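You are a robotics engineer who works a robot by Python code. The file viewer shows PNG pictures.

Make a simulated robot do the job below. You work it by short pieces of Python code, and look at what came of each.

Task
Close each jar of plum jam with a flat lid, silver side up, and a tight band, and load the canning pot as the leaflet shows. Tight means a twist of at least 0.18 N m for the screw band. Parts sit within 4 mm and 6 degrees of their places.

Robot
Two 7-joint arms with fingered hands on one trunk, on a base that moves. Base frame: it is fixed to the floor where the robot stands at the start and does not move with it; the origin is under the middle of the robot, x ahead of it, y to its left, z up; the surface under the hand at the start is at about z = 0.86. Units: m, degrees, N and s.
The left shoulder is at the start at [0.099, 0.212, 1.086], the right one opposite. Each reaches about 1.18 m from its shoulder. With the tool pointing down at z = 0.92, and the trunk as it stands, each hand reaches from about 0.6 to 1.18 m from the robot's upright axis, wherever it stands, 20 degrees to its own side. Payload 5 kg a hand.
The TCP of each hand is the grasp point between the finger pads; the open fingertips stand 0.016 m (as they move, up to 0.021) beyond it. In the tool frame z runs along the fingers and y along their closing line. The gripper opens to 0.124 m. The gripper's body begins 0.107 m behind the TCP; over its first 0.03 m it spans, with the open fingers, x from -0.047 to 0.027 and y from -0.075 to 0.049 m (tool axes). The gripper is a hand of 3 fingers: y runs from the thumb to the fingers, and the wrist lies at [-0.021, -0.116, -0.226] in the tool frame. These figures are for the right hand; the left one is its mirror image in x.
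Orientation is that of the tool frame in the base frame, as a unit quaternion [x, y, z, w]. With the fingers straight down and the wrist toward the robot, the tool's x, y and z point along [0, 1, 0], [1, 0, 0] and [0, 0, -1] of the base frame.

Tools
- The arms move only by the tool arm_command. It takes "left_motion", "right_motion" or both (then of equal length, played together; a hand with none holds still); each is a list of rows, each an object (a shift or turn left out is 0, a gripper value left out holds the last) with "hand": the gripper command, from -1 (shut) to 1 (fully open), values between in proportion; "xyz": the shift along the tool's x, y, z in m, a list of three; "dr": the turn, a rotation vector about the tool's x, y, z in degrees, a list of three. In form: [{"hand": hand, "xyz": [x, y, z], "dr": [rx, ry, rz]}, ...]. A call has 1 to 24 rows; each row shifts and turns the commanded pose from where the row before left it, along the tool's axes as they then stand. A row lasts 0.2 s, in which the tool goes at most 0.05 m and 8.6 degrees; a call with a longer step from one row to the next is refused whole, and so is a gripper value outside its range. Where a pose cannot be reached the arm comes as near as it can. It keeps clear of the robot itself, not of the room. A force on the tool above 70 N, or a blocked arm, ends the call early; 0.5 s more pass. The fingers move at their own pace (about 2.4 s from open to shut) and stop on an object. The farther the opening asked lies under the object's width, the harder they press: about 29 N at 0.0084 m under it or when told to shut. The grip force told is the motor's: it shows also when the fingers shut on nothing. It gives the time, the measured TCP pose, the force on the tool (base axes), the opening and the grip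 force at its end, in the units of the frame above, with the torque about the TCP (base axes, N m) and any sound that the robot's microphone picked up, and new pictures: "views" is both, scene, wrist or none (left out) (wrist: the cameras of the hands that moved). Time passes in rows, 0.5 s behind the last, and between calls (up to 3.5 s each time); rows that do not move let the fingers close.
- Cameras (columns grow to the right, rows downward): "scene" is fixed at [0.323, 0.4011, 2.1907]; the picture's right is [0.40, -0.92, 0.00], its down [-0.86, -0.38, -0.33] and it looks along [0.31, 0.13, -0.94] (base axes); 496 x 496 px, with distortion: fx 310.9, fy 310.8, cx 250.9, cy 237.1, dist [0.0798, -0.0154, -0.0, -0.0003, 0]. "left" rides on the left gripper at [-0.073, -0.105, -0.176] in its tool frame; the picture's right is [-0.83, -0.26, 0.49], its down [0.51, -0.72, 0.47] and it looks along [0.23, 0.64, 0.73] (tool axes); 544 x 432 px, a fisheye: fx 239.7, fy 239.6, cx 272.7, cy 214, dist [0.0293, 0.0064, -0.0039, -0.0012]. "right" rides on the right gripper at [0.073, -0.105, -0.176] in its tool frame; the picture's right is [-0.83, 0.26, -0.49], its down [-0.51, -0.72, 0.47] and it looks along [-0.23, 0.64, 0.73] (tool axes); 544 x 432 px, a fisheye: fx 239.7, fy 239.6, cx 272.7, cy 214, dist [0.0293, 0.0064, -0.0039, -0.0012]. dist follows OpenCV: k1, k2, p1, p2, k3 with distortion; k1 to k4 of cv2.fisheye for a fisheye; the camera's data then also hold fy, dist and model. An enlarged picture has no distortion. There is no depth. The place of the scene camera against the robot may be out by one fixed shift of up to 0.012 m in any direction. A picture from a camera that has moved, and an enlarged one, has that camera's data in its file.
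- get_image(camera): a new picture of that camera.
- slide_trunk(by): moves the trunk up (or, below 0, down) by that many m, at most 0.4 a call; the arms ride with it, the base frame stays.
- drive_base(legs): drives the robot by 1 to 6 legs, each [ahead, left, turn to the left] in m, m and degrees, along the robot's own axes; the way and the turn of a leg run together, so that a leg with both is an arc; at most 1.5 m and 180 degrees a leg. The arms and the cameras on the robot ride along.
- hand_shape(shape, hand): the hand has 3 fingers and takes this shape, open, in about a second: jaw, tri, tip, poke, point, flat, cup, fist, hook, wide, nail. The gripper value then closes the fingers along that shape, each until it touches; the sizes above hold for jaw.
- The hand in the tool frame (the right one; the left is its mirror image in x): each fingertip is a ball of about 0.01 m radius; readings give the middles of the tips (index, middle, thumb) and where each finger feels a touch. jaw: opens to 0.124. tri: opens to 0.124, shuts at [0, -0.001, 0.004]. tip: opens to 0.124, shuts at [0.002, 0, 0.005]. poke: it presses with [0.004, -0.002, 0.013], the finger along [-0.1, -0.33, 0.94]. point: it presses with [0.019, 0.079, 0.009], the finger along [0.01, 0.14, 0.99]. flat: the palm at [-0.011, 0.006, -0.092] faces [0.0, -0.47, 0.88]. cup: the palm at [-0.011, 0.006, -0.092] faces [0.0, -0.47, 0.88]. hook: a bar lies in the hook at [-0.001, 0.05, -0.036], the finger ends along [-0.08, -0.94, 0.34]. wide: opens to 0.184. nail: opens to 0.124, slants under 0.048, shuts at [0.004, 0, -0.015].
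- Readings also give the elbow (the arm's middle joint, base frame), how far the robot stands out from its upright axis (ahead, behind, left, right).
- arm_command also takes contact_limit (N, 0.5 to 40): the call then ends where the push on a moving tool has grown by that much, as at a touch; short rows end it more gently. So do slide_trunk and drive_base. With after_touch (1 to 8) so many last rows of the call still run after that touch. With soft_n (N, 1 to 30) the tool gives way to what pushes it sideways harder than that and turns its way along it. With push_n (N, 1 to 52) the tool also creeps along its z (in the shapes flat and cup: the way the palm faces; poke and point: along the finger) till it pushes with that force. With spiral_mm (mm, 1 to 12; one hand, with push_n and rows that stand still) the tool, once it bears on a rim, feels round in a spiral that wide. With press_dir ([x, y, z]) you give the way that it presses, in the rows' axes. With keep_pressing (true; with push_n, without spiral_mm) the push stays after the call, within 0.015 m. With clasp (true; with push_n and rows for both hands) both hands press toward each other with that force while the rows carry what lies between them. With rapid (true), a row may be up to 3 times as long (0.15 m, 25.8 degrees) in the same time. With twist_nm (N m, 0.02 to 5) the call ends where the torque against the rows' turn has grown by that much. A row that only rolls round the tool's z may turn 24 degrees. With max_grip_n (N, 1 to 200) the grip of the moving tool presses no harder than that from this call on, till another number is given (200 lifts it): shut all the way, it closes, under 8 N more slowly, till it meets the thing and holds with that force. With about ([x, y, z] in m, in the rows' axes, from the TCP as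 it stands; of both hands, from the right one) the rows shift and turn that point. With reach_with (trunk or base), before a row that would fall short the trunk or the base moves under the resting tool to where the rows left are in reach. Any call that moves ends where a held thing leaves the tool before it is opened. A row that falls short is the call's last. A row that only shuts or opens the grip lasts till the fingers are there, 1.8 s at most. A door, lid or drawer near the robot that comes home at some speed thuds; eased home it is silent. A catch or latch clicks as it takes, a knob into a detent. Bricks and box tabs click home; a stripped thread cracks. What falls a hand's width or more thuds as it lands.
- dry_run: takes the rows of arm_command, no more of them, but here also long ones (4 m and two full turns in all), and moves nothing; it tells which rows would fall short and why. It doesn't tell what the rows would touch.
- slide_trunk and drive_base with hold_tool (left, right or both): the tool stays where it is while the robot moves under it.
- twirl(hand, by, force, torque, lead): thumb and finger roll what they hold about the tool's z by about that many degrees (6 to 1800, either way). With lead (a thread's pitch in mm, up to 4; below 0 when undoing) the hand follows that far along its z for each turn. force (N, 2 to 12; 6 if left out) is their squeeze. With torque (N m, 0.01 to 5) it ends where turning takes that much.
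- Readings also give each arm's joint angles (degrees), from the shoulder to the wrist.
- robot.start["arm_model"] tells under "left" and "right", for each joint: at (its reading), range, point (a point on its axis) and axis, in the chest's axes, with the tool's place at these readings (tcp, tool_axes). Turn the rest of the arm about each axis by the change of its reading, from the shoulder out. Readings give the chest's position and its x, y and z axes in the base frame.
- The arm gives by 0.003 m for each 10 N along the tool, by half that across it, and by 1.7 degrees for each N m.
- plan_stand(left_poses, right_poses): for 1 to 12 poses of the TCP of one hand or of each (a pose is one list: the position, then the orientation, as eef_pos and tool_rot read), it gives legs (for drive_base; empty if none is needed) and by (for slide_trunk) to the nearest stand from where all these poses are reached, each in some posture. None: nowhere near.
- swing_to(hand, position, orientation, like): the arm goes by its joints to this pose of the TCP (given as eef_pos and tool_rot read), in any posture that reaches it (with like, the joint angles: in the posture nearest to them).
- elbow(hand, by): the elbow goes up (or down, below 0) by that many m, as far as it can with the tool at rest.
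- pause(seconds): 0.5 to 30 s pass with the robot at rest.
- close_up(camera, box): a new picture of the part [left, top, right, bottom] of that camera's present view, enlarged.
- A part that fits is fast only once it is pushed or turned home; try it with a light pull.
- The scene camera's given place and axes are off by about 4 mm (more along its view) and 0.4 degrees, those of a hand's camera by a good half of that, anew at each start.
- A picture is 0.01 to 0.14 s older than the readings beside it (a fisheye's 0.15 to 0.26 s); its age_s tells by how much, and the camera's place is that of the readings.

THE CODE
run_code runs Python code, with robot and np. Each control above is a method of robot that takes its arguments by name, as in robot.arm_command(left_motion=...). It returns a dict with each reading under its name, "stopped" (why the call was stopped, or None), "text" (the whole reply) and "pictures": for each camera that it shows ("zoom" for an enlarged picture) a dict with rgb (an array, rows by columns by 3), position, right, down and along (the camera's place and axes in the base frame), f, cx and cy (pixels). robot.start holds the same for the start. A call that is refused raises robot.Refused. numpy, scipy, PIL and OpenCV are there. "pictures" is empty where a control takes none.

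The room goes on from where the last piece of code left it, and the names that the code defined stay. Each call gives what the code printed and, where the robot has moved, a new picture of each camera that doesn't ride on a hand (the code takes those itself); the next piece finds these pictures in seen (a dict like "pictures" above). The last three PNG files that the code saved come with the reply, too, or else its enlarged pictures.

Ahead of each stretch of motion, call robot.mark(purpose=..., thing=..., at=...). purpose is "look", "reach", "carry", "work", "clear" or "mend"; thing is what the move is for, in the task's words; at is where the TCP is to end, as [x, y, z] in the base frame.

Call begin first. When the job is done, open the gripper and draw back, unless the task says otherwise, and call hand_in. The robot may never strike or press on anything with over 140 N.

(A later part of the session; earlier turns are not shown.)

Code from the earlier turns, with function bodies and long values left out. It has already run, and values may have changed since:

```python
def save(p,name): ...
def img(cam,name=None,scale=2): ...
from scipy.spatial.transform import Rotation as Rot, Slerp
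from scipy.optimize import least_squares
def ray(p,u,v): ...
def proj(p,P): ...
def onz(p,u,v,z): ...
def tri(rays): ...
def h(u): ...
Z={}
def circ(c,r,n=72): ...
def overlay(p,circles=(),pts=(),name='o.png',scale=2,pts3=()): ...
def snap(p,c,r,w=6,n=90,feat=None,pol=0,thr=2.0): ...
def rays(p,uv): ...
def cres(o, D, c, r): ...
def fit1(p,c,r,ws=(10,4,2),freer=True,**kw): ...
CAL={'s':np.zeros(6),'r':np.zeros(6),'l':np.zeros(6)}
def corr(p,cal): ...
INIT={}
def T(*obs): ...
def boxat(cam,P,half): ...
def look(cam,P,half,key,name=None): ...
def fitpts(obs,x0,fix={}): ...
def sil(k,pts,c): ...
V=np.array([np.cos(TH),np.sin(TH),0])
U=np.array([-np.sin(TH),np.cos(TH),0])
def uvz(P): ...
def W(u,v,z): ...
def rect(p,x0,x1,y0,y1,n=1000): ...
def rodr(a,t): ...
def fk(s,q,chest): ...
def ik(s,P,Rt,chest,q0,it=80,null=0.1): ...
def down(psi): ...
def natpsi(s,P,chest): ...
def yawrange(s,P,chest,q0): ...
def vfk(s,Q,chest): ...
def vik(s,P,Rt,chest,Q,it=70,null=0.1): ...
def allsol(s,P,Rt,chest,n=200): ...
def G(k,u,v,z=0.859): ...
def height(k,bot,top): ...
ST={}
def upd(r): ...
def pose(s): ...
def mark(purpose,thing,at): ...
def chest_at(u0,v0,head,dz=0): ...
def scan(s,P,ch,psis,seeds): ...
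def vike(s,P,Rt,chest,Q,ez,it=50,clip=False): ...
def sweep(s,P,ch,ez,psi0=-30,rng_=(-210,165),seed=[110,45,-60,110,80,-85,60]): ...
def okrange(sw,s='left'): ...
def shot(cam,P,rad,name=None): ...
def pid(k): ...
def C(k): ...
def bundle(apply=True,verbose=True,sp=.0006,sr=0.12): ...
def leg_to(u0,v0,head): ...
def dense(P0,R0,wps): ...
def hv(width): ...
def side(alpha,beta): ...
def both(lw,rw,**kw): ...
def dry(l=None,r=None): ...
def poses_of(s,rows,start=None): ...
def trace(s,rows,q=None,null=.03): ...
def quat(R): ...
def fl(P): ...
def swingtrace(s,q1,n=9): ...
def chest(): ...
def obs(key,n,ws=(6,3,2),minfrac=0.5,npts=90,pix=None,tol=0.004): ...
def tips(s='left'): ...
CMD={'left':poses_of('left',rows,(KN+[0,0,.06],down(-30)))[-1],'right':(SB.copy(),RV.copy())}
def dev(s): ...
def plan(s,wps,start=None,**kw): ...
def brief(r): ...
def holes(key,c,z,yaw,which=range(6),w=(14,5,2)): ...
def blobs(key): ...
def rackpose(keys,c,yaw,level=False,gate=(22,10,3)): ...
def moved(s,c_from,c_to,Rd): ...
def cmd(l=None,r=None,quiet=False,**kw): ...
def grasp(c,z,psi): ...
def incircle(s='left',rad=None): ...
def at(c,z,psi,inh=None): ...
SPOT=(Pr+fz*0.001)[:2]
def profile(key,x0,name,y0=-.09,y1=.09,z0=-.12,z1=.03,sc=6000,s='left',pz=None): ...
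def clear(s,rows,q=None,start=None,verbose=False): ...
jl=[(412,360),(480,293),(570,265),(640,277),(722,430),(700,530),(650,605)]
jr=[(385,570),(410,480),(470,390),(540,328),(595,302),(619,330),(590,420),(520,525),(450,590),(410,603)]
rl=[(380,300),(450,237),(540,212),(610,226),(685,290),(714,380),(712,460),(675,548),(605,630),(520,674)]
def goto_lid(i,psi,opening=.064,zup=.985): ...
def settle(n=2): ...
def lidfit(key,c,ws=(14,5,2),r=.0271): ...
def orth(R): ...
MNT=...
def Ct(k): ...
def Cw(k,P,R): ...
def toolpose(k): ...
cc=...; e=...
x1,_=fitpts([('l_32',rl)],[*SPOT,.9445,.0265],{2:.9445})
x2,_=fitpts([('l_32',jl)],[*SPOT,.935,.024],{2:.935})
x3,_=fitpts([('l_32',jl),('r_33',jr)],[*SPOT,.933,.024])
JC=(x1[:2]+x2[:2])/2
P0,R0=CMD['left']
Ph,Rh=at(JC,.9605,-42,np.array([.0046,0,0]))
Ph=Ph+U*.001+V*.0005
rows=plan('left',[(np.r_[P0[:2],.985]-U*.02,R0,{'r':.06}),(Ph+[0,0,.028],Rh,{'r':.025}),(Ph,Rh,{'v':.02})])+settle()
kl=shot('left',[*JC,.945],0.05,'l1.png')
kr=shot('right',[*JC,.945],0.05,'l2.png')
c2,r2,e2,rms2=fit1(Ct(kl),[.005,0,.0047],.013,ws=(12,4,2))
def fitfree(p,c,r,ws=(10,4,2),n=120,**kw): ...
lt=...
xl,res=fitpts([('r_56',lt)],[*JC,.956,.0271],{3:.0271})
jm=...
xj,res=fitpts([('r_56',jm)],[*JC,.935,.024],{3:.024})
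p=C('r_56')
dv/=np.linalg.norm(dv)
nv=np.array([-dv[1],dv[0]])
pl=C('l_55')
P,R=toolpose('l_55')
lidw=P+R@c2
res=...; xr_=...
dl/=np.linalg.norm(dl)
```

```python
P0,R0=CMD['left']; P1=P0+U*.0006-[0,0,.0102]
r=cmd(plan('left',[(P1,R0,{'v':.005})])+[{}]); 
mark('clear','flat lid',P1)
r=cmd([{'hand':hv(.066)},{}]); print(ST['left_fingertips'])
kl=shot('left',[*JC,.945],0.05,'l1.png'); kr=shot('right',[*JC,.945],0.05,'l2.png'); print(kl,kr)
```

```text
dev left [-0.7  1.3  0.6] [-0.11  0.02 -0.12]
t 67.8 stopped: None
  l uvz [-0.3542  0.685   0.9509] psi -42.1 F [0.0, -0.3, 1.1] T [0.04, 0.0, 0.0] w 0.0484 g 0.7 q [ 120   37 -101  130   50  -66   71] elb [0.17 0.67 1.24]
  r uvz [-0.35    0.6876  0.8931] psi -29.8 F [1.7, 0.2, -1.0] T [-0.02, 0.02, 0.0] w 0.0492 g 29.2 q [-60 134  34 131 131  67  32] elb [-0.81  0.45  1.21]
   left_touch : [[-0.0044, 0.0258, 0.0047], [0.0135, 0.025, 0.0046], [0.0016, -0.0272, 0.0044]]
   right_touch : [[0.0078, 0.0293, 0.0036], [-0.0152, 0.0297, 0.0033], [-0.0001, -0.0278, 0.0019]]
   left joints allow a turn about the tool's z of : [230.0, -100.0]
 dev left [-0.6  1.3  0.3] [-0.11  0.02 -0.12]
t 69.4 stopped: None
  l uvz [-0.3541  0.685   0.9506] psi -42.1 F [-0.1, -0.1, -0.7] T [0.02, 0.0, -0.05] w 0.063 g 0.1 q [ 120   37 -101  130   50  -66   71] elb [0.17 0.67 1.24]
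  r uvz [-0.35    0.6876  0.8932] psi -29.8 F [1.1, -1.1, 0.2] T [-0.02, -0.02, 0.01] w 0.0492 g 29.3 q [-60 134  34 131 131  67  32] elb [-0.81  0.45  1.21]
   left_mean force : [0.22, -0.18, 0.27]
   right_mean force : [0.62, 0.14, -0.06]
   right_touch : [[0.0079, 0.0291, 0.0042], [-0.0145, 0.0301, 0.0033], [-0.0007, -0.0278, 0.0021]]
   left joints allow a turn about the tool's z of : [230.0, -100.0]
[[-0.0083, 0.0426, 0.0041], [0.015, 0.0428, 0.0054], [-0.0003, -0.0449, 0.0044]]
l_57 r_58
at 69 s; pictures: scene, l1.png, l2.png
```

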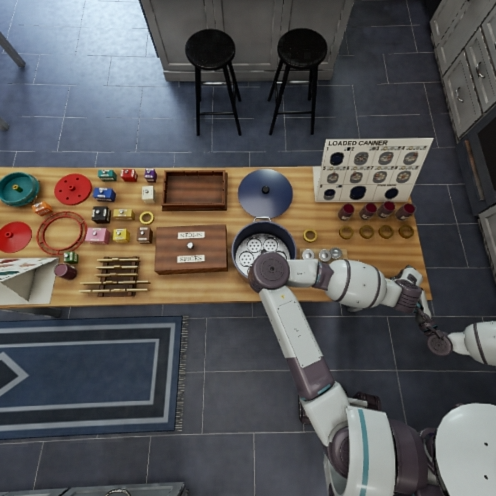

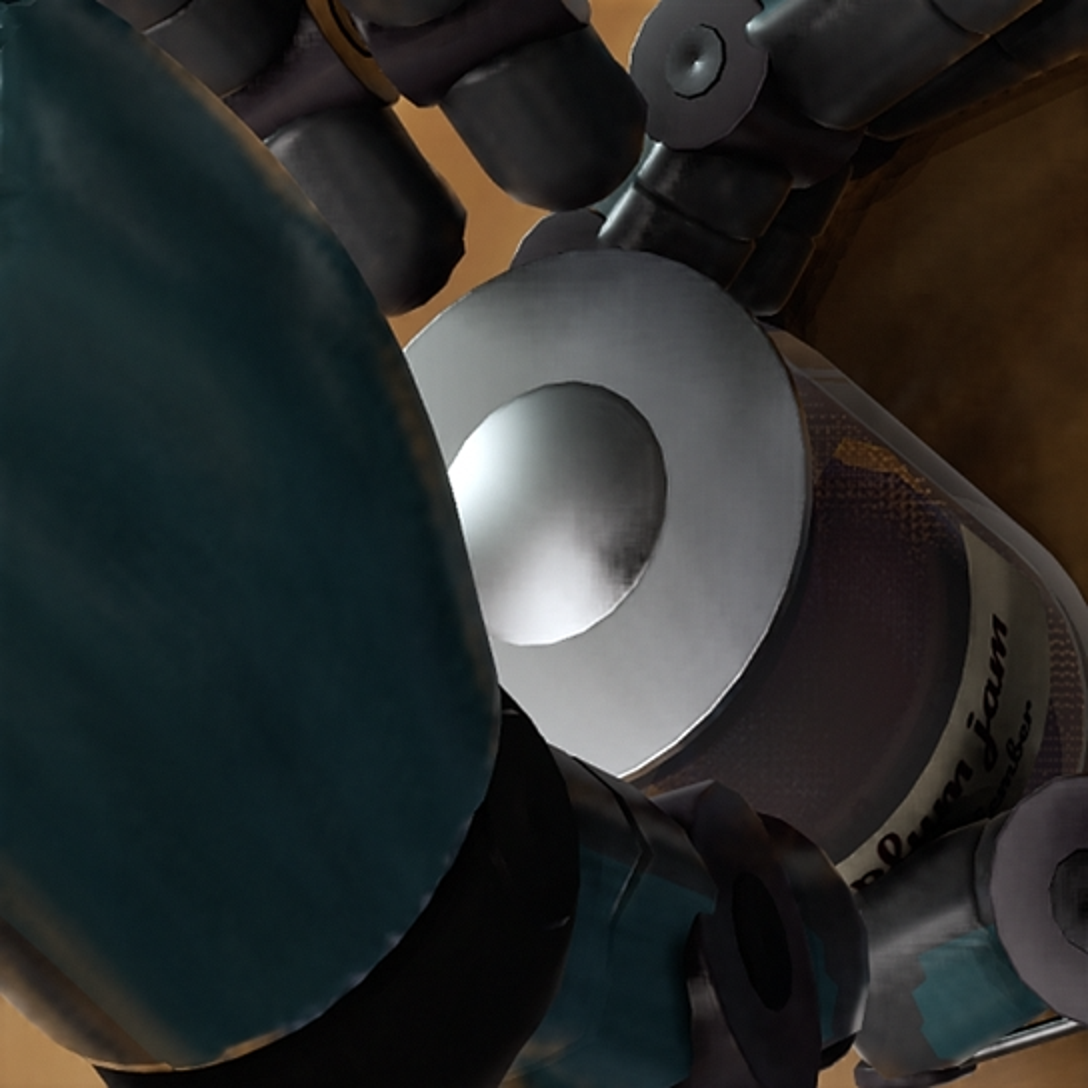

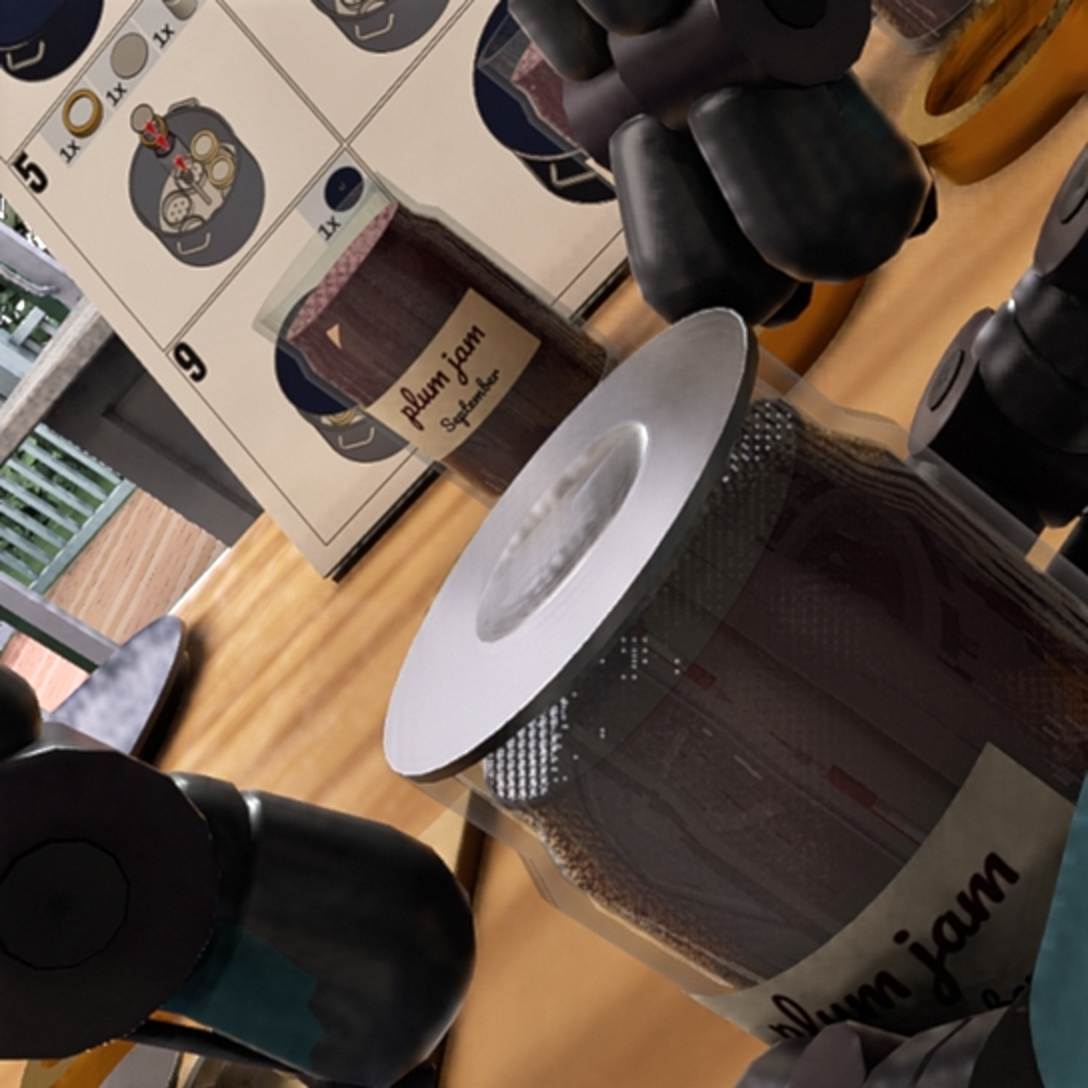

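```python
def avgpose(k):
    """tool pose as the mean of the reading, the camera's data and the commanded pose's turn"""
    s='left' if k[0]=='l' else 'right'; P,R=pose(s); P2,R2=toolpose(k); return (P+P2)/2,orth(R+R2)
c2,r2,e2,rms2=fit1(Ct('l_57'),[.005,0,.0047],.013,ws=(12,4,2)); P,R=avgpose('l_57'); LIDW=P+R@c2; print('button',c2*1000,r2,LIDW,'cmd frame',CMD['left'][0]+CMD['left'][1]@c2)
RLID,e,rms=fitfree(Ct('r_58'),pose('right')[1].T@(LIDW-pose('right')[0]),.0271) if 0 else (None,None,None)
RP=avgpose('r_58'); print(RP[0],uvz(RP[0]))
cl,e,rms=fitfree(Cw('r_58',*RP),LIDW,.0271,ws=(16,6,2),feat=lambda im:im.mean(2),pol=-1); print('R lid',cl,len(e),rms); overlay(Cw('r_58',*RP),[(cl,.0271)],pts=e,name='l1.png')
for i,k in ((0,'s_band0'),(5,'s_band5')):
    c,r,e,rms=fit1(C(k),[*INIT[('bandin',i)],.8745],0.022,ws=(25,8,4),freer=False); print('band',i,c,rms,len(e)); INIT[('bandin',i)]=c[:2]
BAND={i:INIT[('bandin',i)].copy() for i in range(6)}
for i in range(1,5):
    c,r,e,rms=fit1(C('s_jar'),[*BAND[i],.8745],0.022,ws=(3,2),freer=False); print(i,c,BAND[i]); BAND[i]=c[:2]
def goto_band(i,psi,z,zup=.995):
    P0,R0=CMD['left']; Pg,Rg=at(BAND[i],z,psi)
    return plan('left',[(np.r_[P0[:2],zup],R0,{'r':.025}),(np.r_[Pg[:2],zup-.01],Rg,{'r':.07,'hand':hv(.074)}),(Pg+[0,0,.012],Rg,{'v':.035}),(Pg,Rg,{'v':.008})]),Pg
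rows,Pg=goto_band(0,15,.884); clear('left',rows);
```

```text
button [5.6992 0.5886 4.7   ] 0.013100830760704646 [ 0.7717 -0.0363  0.945 ] cmd frame [ 0.7709 -0.0355  0.9456]
[ 0.7703 -0.0354  0.8933] [-0.3493  0.6874  0.8933]
R lid [ 0.7692 -0.0379  0.9463] 120 0.24754464718401262
band 0 [0.8639 0.3396 0.8745] 0.5300711970411853 66
band 5 [0.6468 1.049  0.8745] 0.5219808529028603 86
1 [0.9421 0.1975 0.8745] [0.9433 0.1972]
2 [0.9808 0.1148 0.8745] [0.982  0.1143]
3 [1.0141 0.0376 0.8745] [1.0154 0.0368]
4 [ 1.0501 -0.0423  0.8745] [ 1.0514 -0.0431]
14 rows: pot clearance 0.058, joint margin 14, err 0.000, end q [109  57 -94 109  44 -76  86] elb [0.31 0.58 1.18]
at 69 s; pictures: l1.png
```

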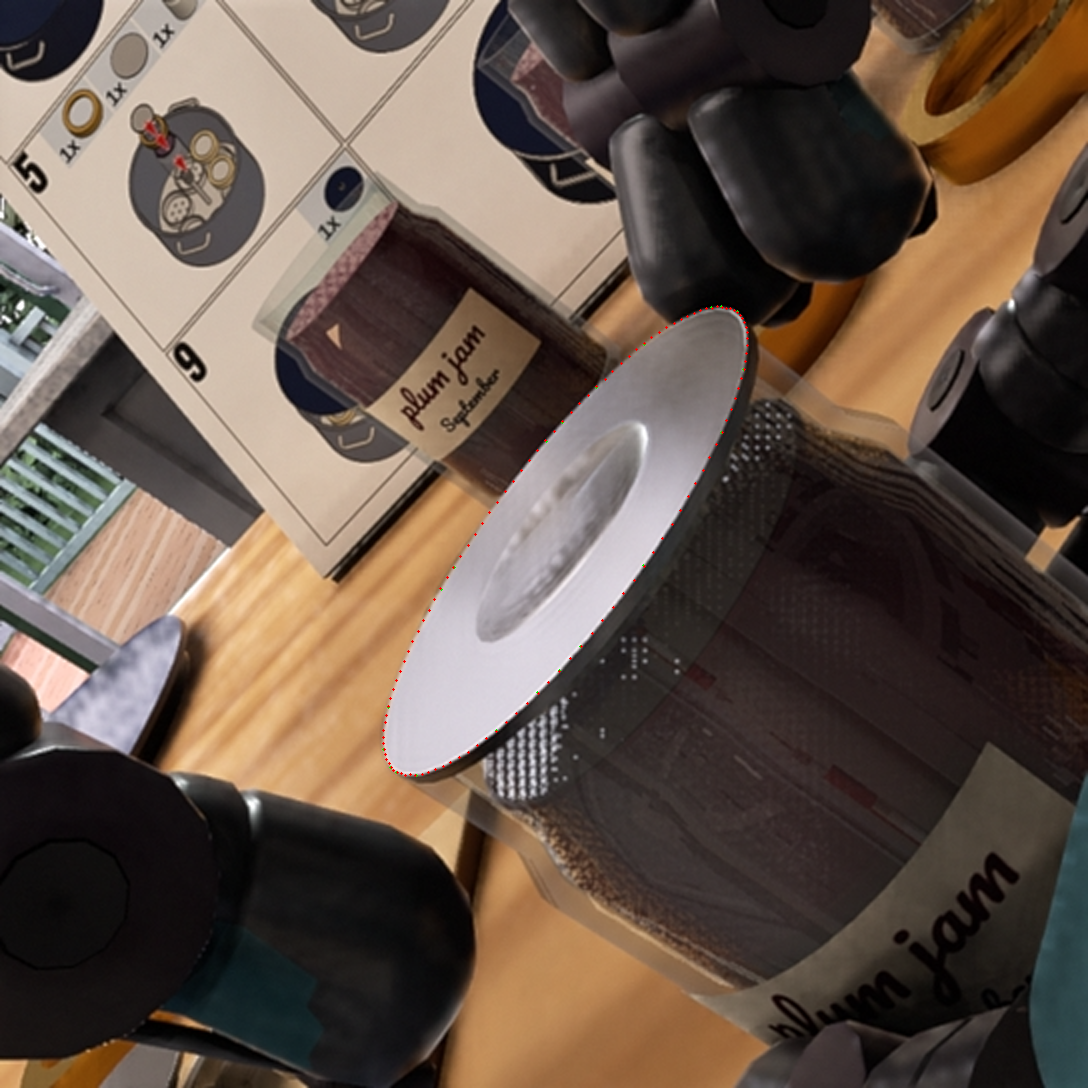

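```python
mark('reach','screw band',Pg-[0,0,.006])
r=cmd(rows,quiet=True)
r=cmd([{'xyz':[0,0,.003]}]*4,contact_limit=2.5); print(ST['left_fingertips'])
```

```text
dev left [-1.   0.2  0. ] [-0.22 -0.26  0.03]
t 74.1 stopped: stopped in row 4 (left hand): the force on the tool changed by as much as was asked; the commanded pose now lies on the row's line, as far along as the tool got
  l uvz [-0.0508  0.9273  0.8763] psi 15.0 F [0.4, 0.0, 1.1] T [0.02, 0.01, -0.06] w 0.074 g 0.1 q [ 116   56 -104  109   46  -72   90] elb [0.31 0.59 1.21]
  r uvz [-0.3503  0.6876  0.8936] psi -29.8 F [0.3, -0.3, -0.1] T [-0.05, -0.07, 0.03] w 0.0485 g 29.5 q [-60 134  34 131 131  67  32] elb [-0.81  0.45  1.21]
   left_touch : [None, [0.01, 0.046, 0.0163], None]
   right_touch : [[0.0078, 0.0292, 0.0046], [-0.0145, 0.0304, 0.0038], [-0.0004, -0.0277, 0.0016]]
   left joints allow a turn about the tool's z of : [230.0, -100.0]
   stopped in row 4 (left hand) : the force on the tool changed by as much as was asked; the commanded pose now lies on the row's line, as far along as the tool got
[[-0.0078, 0.0461, 0.005], [0.0158, 0.047, 0.0058], [0.0002, -0.0484, 0.0042]]
at 74 s; pictures: scene
```

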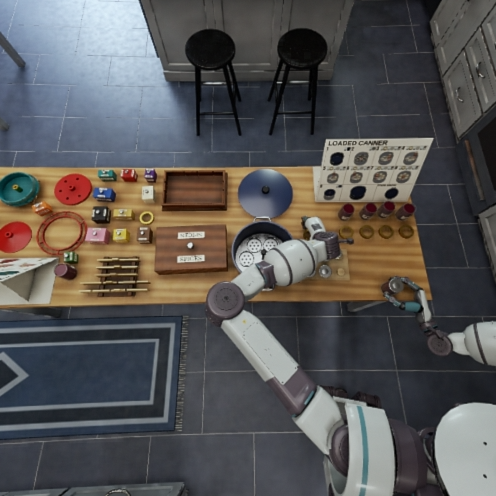

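```python
def bandfit(key,zt,c=(.004,.001),ws=(16,6,2),name=None):
    p=Ct(key); cc,r,e,rms=fit1(p,[c[0],c[1],zt],.022,ws=ws,freer=False,n=120); c2,r2,e2,rms2=fit1(p,cc,.0305,ws=(6,3,2),freer=False,n=120)
    print(key,'band inner',(cc*1000).round(1),len(e),round(rms,2),'outer',(c2*1000).round(1),len(e2),round(rms2,2))
    if name: overlay(p,[(cc,.022),(c2,.0305)],pts=np.vstack([e,e2]),pts3=ST['left_fingertips'],name=name)
    return cc,c2
kl=shot('left',[*BAND[0],.874],0.055); cc,c2=bandfit(kl,.0023,name='l1.png')
```

```text
l_59 band inner [4.  3.3 2.3] 80 0.24 outer [4.2 3.3 2.3] 72 0.46
at 74 s; pictures: l1.png
```

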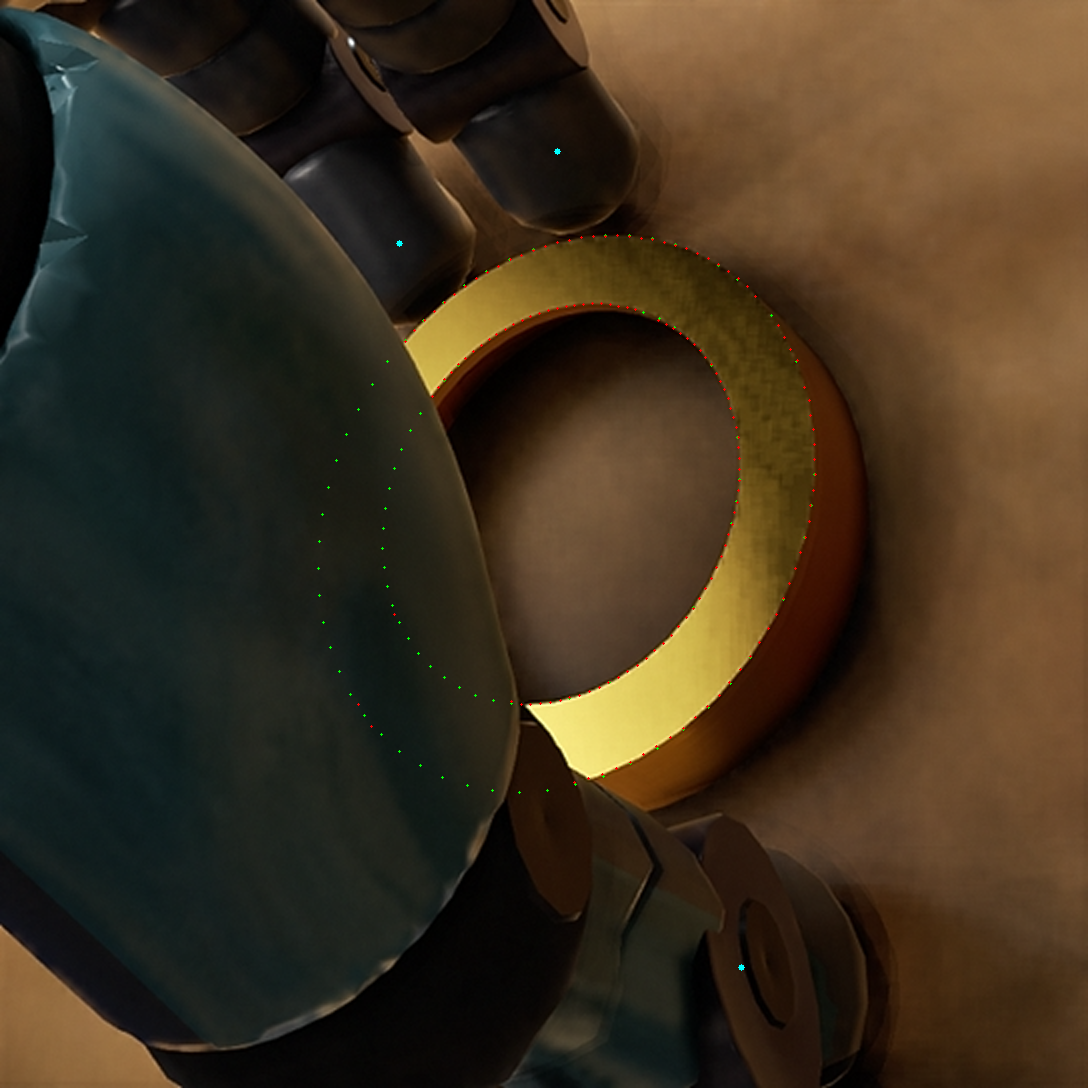

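```python
r=cmd([{'xyz':[0,.003,-.0011]},{'hand':hv(.0535)},{},{}]); print(ST['left_fingertips'])
kl=shot('left',[*BAND[0],.874],0.055); cc,c2=bandfit(kl,.0034,name='l1.png'); kr=shot('right',[*BAND[0],.874],0.06); profile(kr,0.003,'l2.png',y0=-.07,y1=.07,z0=-.05,z1=.03,sc=8000)
```

```text
dev left [-0.6 -1.   0.9] [-0.21 -0.42  0.03]
t 76.0 stopped: None
  l uvz [-0.0497  0.929   0.8783] psi 15.0 F [0.0, 0.7, 0.5] T [0.02, -0.05, 0.01] w 0.0524 g 1.9 q [ 116   56 -104  109   46  -72   90] elb [0.31 0.59 1.21]
  r uvz [-0.3502  0.6877  0.8936] psi -29.8 F [0.0, 0.6, 0.4] T [-0.01, -0.08, 0.0] w 0.0485 g 29.3 q [-60 134  34 131 131  67  32] elb [-0.81  0.45  1.21]
   left_mean force : [-0.08, -0.12, -0.05]
   left_touch : [[-0.0061, 0.028, 0.0052], [0.0137, 0.0292, 0.0051], [0.0016, -0.0298, 0.0045]]
   right_mean force : [-0.31, -0.27, 0.02]
   right_touch : [[0.0091, 0.0289, 0.0035], [-0.0145, 0.0305, 0.0043], [-0.0007, -0.028, 0.0024]]
   left joints allow a turn about the tool's z of : [230.0, -100.0]
[[-0.0073, 0.0357, 0.0046], [0.0146, 0.0367, 0.0043], [0.0002, -0.0381, 0.0043]]
l_60 band inner [ 4.  -0.2  3.4] 71 0.41 outer [ 4.2 -0.2  3.4] 51 0.57
at 76 s; pictures: scene, l1.png, l2.png
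```

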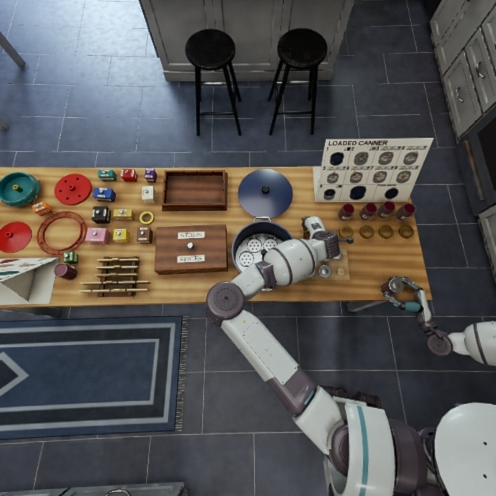

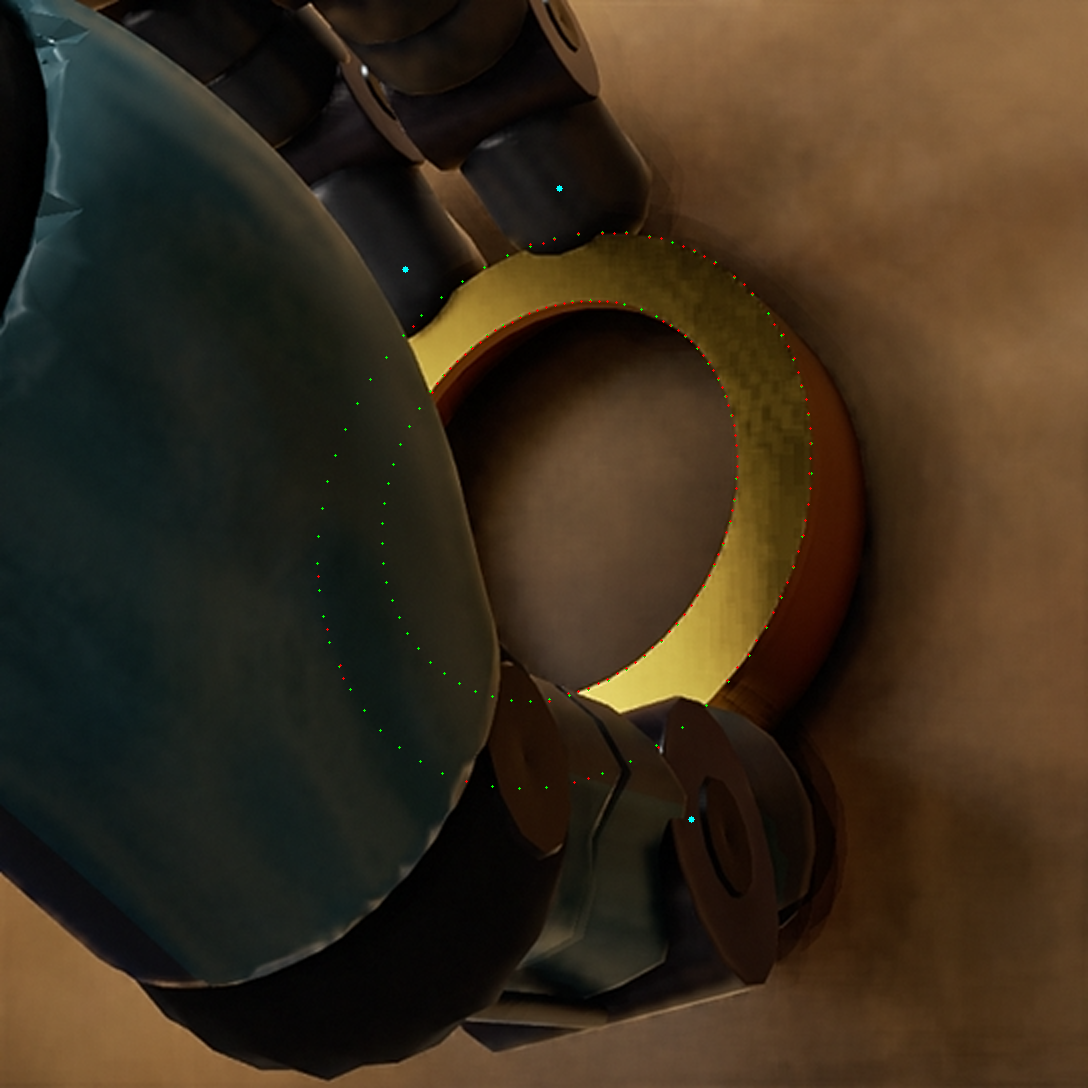

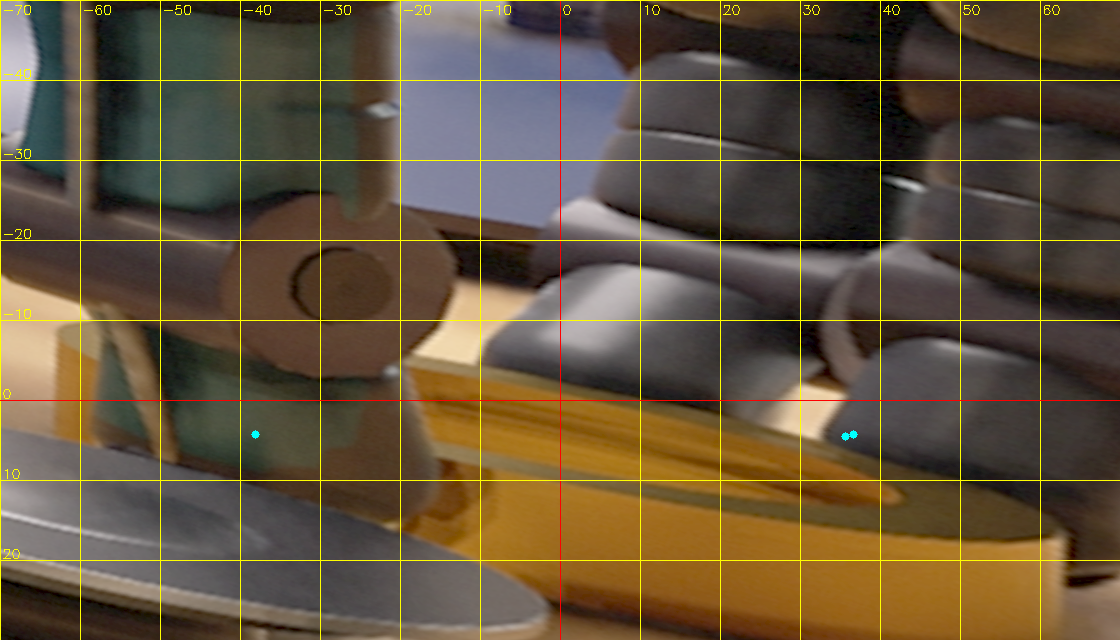

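```python
r=cmd([{'hand':hv(.050)},{},{}]); print(ST['left_fingertips'])
kl=shot('left',[*BAND[0],.874],0.055); cc,c2=bandfit(kl,.0034,name='l1.png')
```

```text
dev left [-0.6 -1.1  0.8] [-0.21 -0.42  0.03]
t 77.1 stopped: None
  l uvz [-0.0496  0.9289  0.8782] psi 15.0 F [-0.2, -0.3, 0.4] T [0.04, 0.02, 0.0] w 0.0521 g 7.8 q [ 116   56 -104  109   46  -72   90] elb [0.31 0.59 1.21]
  r uvz [-0.3502  0.6877  0.8936] psi -29.8 F [0.2, -0.9, 0.2] T [-0.03, -0.04, 0.0] w 0.0483 g 29.1 q [-60 134  34 131 131  67  32] elb [-0.81  0.45  1.21]
   left_mean force : [0.01, -0.05, 0.25]
   left_touch : [[-0.0071, 0.0274, 0.0048], [0.0143, 0.0278, 0.0043], [0.0009, -0.0303, 0.0043]]
   right_mean force : [0.16, -0.3, -0.01]
   right_touch : [[0.0086, 0.0295, 0.004], [-0.0143, 0.0307, 0.0035], [0.0003, -0.0277, 0.0017]]
   left joints allow a turn about the tool's z of : [230.0, -100.0]
[[-0.0091, 0.0351, 0.0041], [0.0154, 0.0365, 0.0041], [0.0002, -0.0381, 0.0043]]
l_62 band inner [ 4.1 -0.4  3.4] 74 0.31 outer [ 4.3 -0.5  3.4] 70 0.56
at 77 s; pictures: scene, l1.png
```

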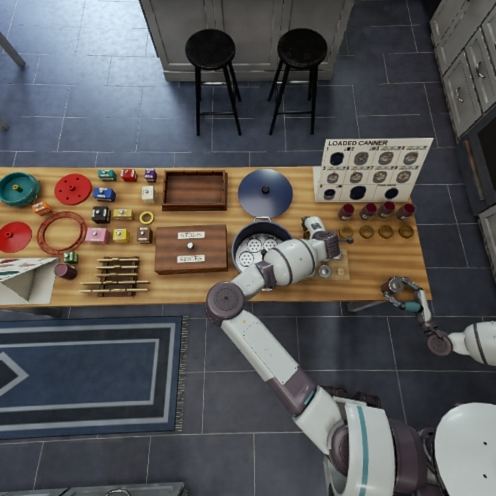

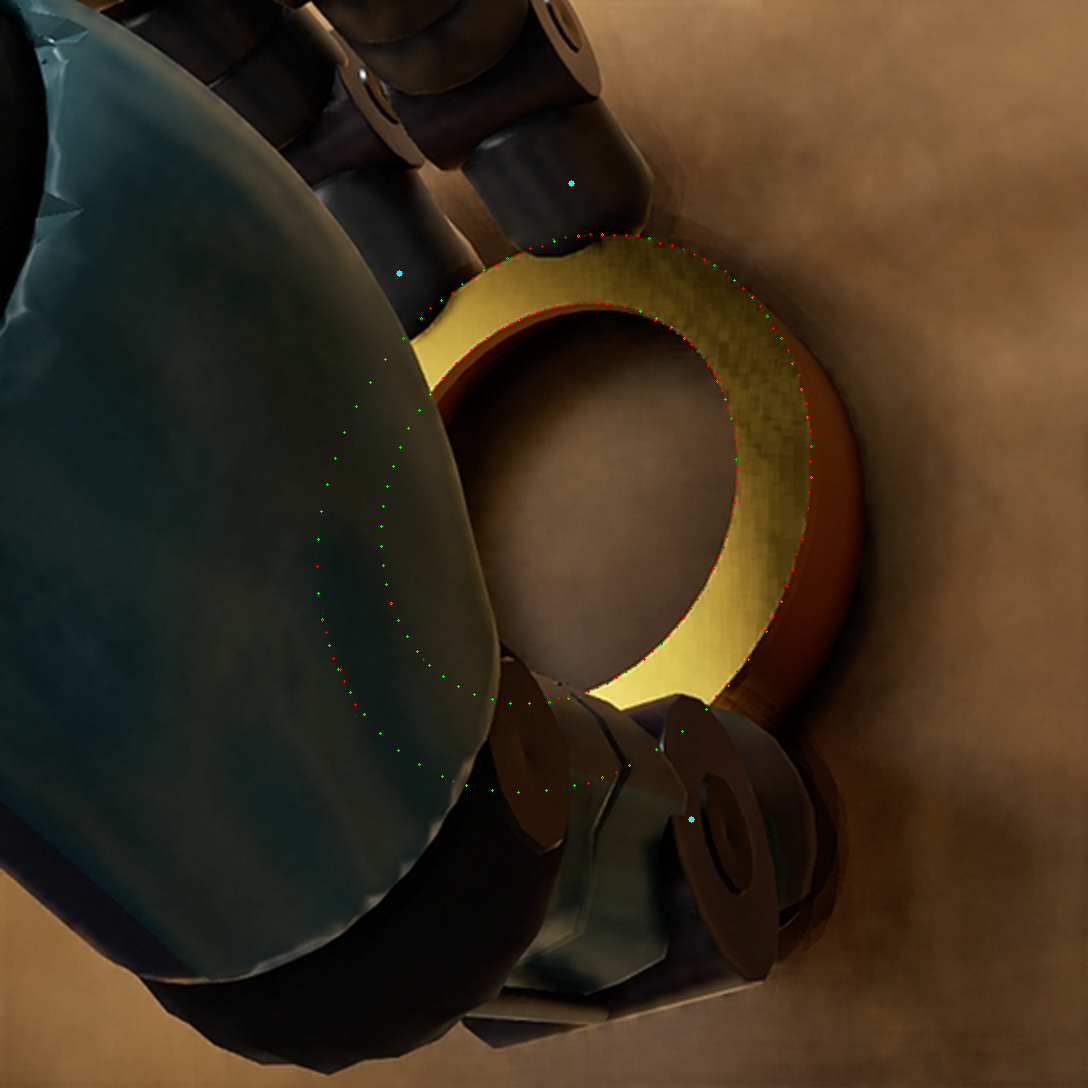

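```python
JC=np.array([0.7706,-0.0365])
def carry_band(psi=25,inh=np.array([.0042,-.0004,0]),zh=.9690):
    P0,R0=CMD['left']; Ph,Rh=at(JC,zh,psi,inh)
    return plan('left',[(np.r_[P0[:2],.985],R0,{'r':.07,'v':.04}),(Ph+[0,0,.03],Rh,{'r':.025}),(Ph,Rh,{'v':.02})])+settle(),Ph
rows,Ph=carry_band(); clear('left',rows); dry(rows)
mark('carry','screw band',Ph-[0,0,.017]); r=cmd(rows); print(ST['left_fingertips'])
kl=shot('left',[*JC,.955],0.055); cc,c2=bandfit(kl,.0034,name='l1.png'); kr=shot('right',[*JC,.95],0.055,'l2.png'); print(kl,kr)
```

```text
15 rows: pot clearance 0.074, joint margin 5, err 0.000, end q [ 126   19 -102  123   66 -106  136] elb [0.03 0.71 1.28]
15 rows; ['every row is in reach']
 dev left [-1.2 -0.1 -0.7] [-0.08 -0.24 -0.16]
t 80.2 stopped: None
  l uvz [-0.3553  0.6894  0.9683] psi 24.8 F [0.3, 0.4, 0.9] T [0.0, 0.0, 0.01] w 0.0524 g 8.2 q [ 132   17 -108  123   70  -99  139] elb [0.02 0.7  1.34]
  r uvz [-0.3503  0.6874  0.8939] psi -29.7 F [0.7, 0.1, 0.3] T [-0.04, -0.1, 0.0] w 0.0483 g 29.0 q [-60 134  34 131 131  67  32] elb [-0.81  0.45  1.21]
   left_mean force : [0.42, 0.18, -0.61]
   left_touch : [[-0.0065, 0.0283, 0.0053], [0.0121, 0.0294, 0.0051], [0.0006, -0.0295, 0.0034]]
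   right_mean force : [-0.12, -0.64, 1.63]
   right_touch : [[0.0082, 0.0283, 0.0047], [-0.0161, 0.0287, 0.0036], [0.0, -0.029, 0.001]]
   left joints allow a turn about the tool's z of : [100.0, -40.0]
[[-0.0091, 0.0351, 0.0041], [0.0154, 0.0365, 0.0041], [0.0002, -0.0381, 0.0043]]
l_63 band inner [ 4.  -0.4  3.4] 70 0.38 outer [ 4.1 -0.3  3.4] 51 0.42
l_63 r_64
at 80 s; pictures: scene, l1.png, l2.png
```

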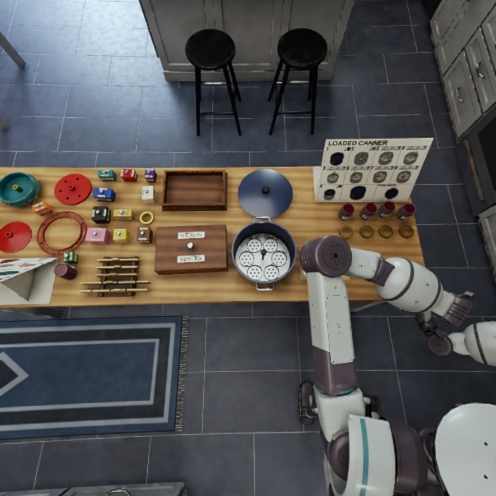

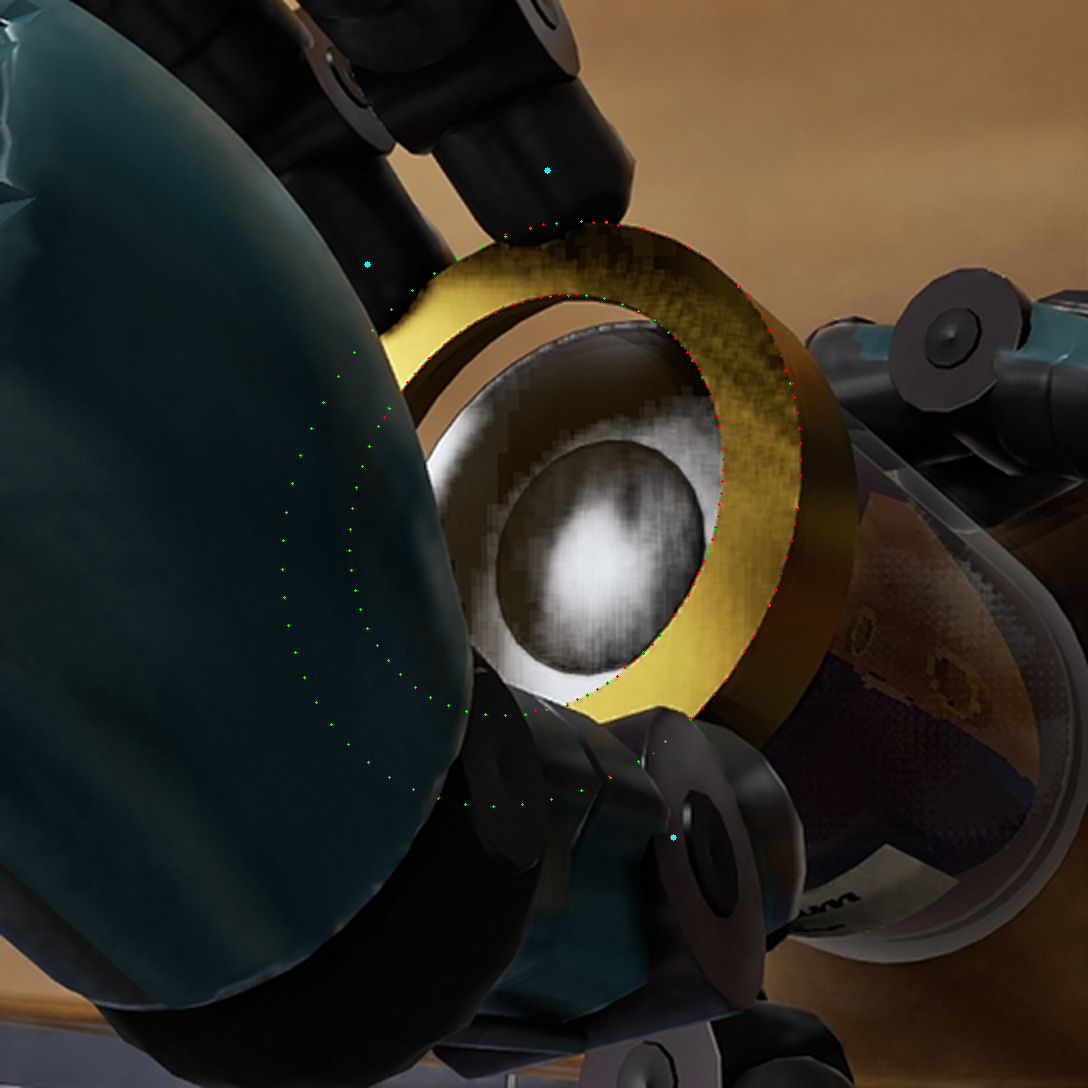

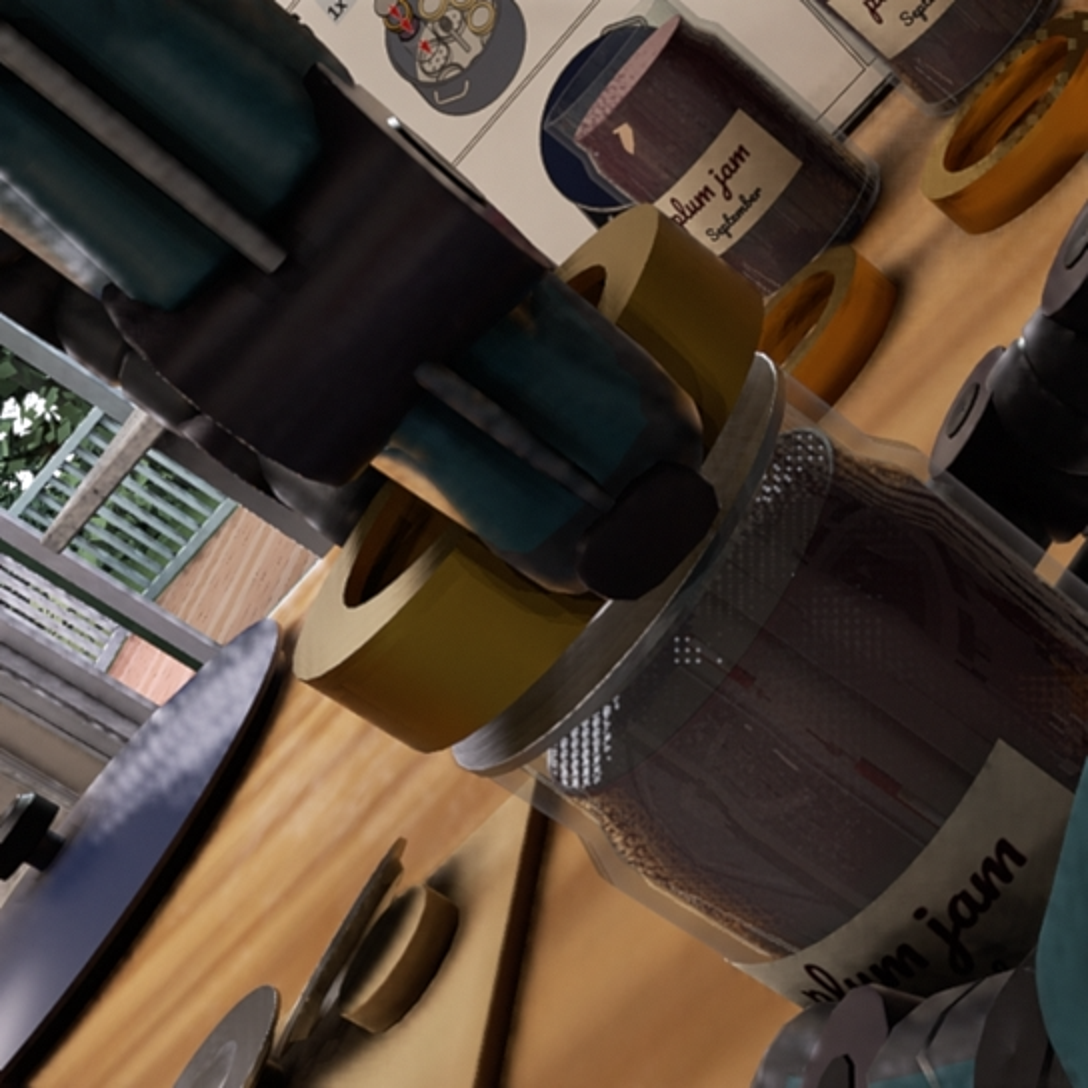

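```python
def rcam(k): return Cw(k,*RP)
def btn(key,zt,c=(.004,0),ws=(24,8,3,2),name=None):
    p=Ct(key); cc,r,e,rms=fit1(p,[c[0],c[1],zt],.0131,ws=ws,freer=False,n=120); c2,r2,e2,rms2=fit1(p,cc,.0131,ws=(2,),n=120)
    print(key,'button',(cc*1000).round(1),len(e),round(rms,2),'r',round(r2*1000,2))
    if name: overlay(p,[(cc,.0131)],pts=e,name=name)
    return cc
for zt in (.021,.022,.023): b=btn('l_63',zt,name='l1.png')
p=rcam('r_64')
def silp(p,pts,c):
    D=rays(p,h(np.array(pts,float))); o=p['position']; out=[]
    for d in D:
        n=np.array([-d[1],d[0]])/np.hypot(d[0],d[1]); t=((np.array(c[:2])-o[:2])@d[:2])/(d[:2]@d[:2]); out.append(((o[:2]-c[:2])@n,o[2]+t*d[2]))
    return np.array(out)
print('band',silp(p,[(297,675),(420,750),(650,204),(760,290)],cl),'lid',silp(p,[(458,765),(765,353)],cl))
def twist_rows(deg,step,inh=np.array([.004,-.0004,0]),dz=0):
    n=int(np.ceil(abs(deg)/step)); a=deg/n; Rz=Rot.from_euler('z',a,degrees=True).as_matrix(); sh=inh-Rz@inh; sh[2]=dz/n
    return [{'xyz':fl(sh),'dr':[0,0,a]} for _ in range(n)]
rows=twist_rows(230,10); dry(rows); clear('left',rows,verbose=True);
```

```text
l_63 button [ 5.6 -0.9 21. ] 78 0.53 r 12.92
l_63 button [ 6.  -0.3 22. ] 102 0.54 r 12.96
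l_63 button [ 6.3  0.3 23. ] 103 0.32 r 13.02
band [[ 0.0292  0.9656]
 [ 0.029   0.951 ]
 [-0.0305  0.9664]
 [-0.0307  0.9515]] lid [[ 0.0283  0.9468]
 [-0.0258  0.9465]]
23 rows; ['every row is in reach']
1 [ 132   20 -109  125   65  -95  131] [0.04 0.7  1.34]
2 [ 132   22 -109  127   60  -90  122] [0.06 0.69 1.33]
3 [ 132   25 -109  129   57  -85  113] [0.08 0.69 1.33]
4 [ 131   28 -109  130   54  -79  104] [0.11 0.69 1.32]
5 [ 131   31 -108  131   52  -73   93] [0.13 0.68 1.31]
6 [ 130   34 -108  130   52  -66   82] [0.15 0.67 1.31]
7 [ 129   37 -107  130   55  -59   71] [0.17 0.67 1.3 ]
8 [ 129   38 -107  128   59  -52   57] [0.18 0.66 1.3 ]
9 [ 129   39 -107  126   66  -47   43] [0.19 0.66 1.29]
10 [ 129   40 -107  124   76  -42   26] [0.2  0.66 1.29]
11 [ 128   40 -106  121   87  -41    7] [0.2  0.66 1.29]
12 [ 126   40 -104  118   98  -43  -11] [0.19 0.66 1.28]
13 [ 123   39 -100  115  106  -47  -27] [0.19 0.66 1.26]
14 [120  38 -97 112 112 -54 -40] [0.18 0.67 1.24]
15 [117  36 -94 109 116 -60 -51] [0.17 0.68 1.23]
16 [116  34 -92 106 119 -67 -61] [0.15 0.68 1.21]
17 [114  32 -90 103 121 -74 -69] [0.13 0.69 1.2 ]
18 [113  29 -89 100 122 -80 -78] [0.11 0.69 1.2 ]
19 [113  27 -88  98 123 -87 -85] [0.09 0.7  1.2 ]
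20 [113  25 -88  96 123 -93 -93] [0.07 0.7  1.19]
21 [ 113   22  -89   95  122  -98 -100] [0.05 0.7  1.2 ]
22 [ 114   20  -89   94  121 -102 -108] [0.04 0.71 1.2 ]
23 [ 115   18  -91   93  120 -106 -116] [0.02 0.71 1.21]
23 rows: pot clearance 0.131, joint margin 9, err 0.000, end q [ 115   18  -91   93  120 -106 -116] elb [0.02 0.71 1.21]
at 80 s; pictures: scene, l1.png
```

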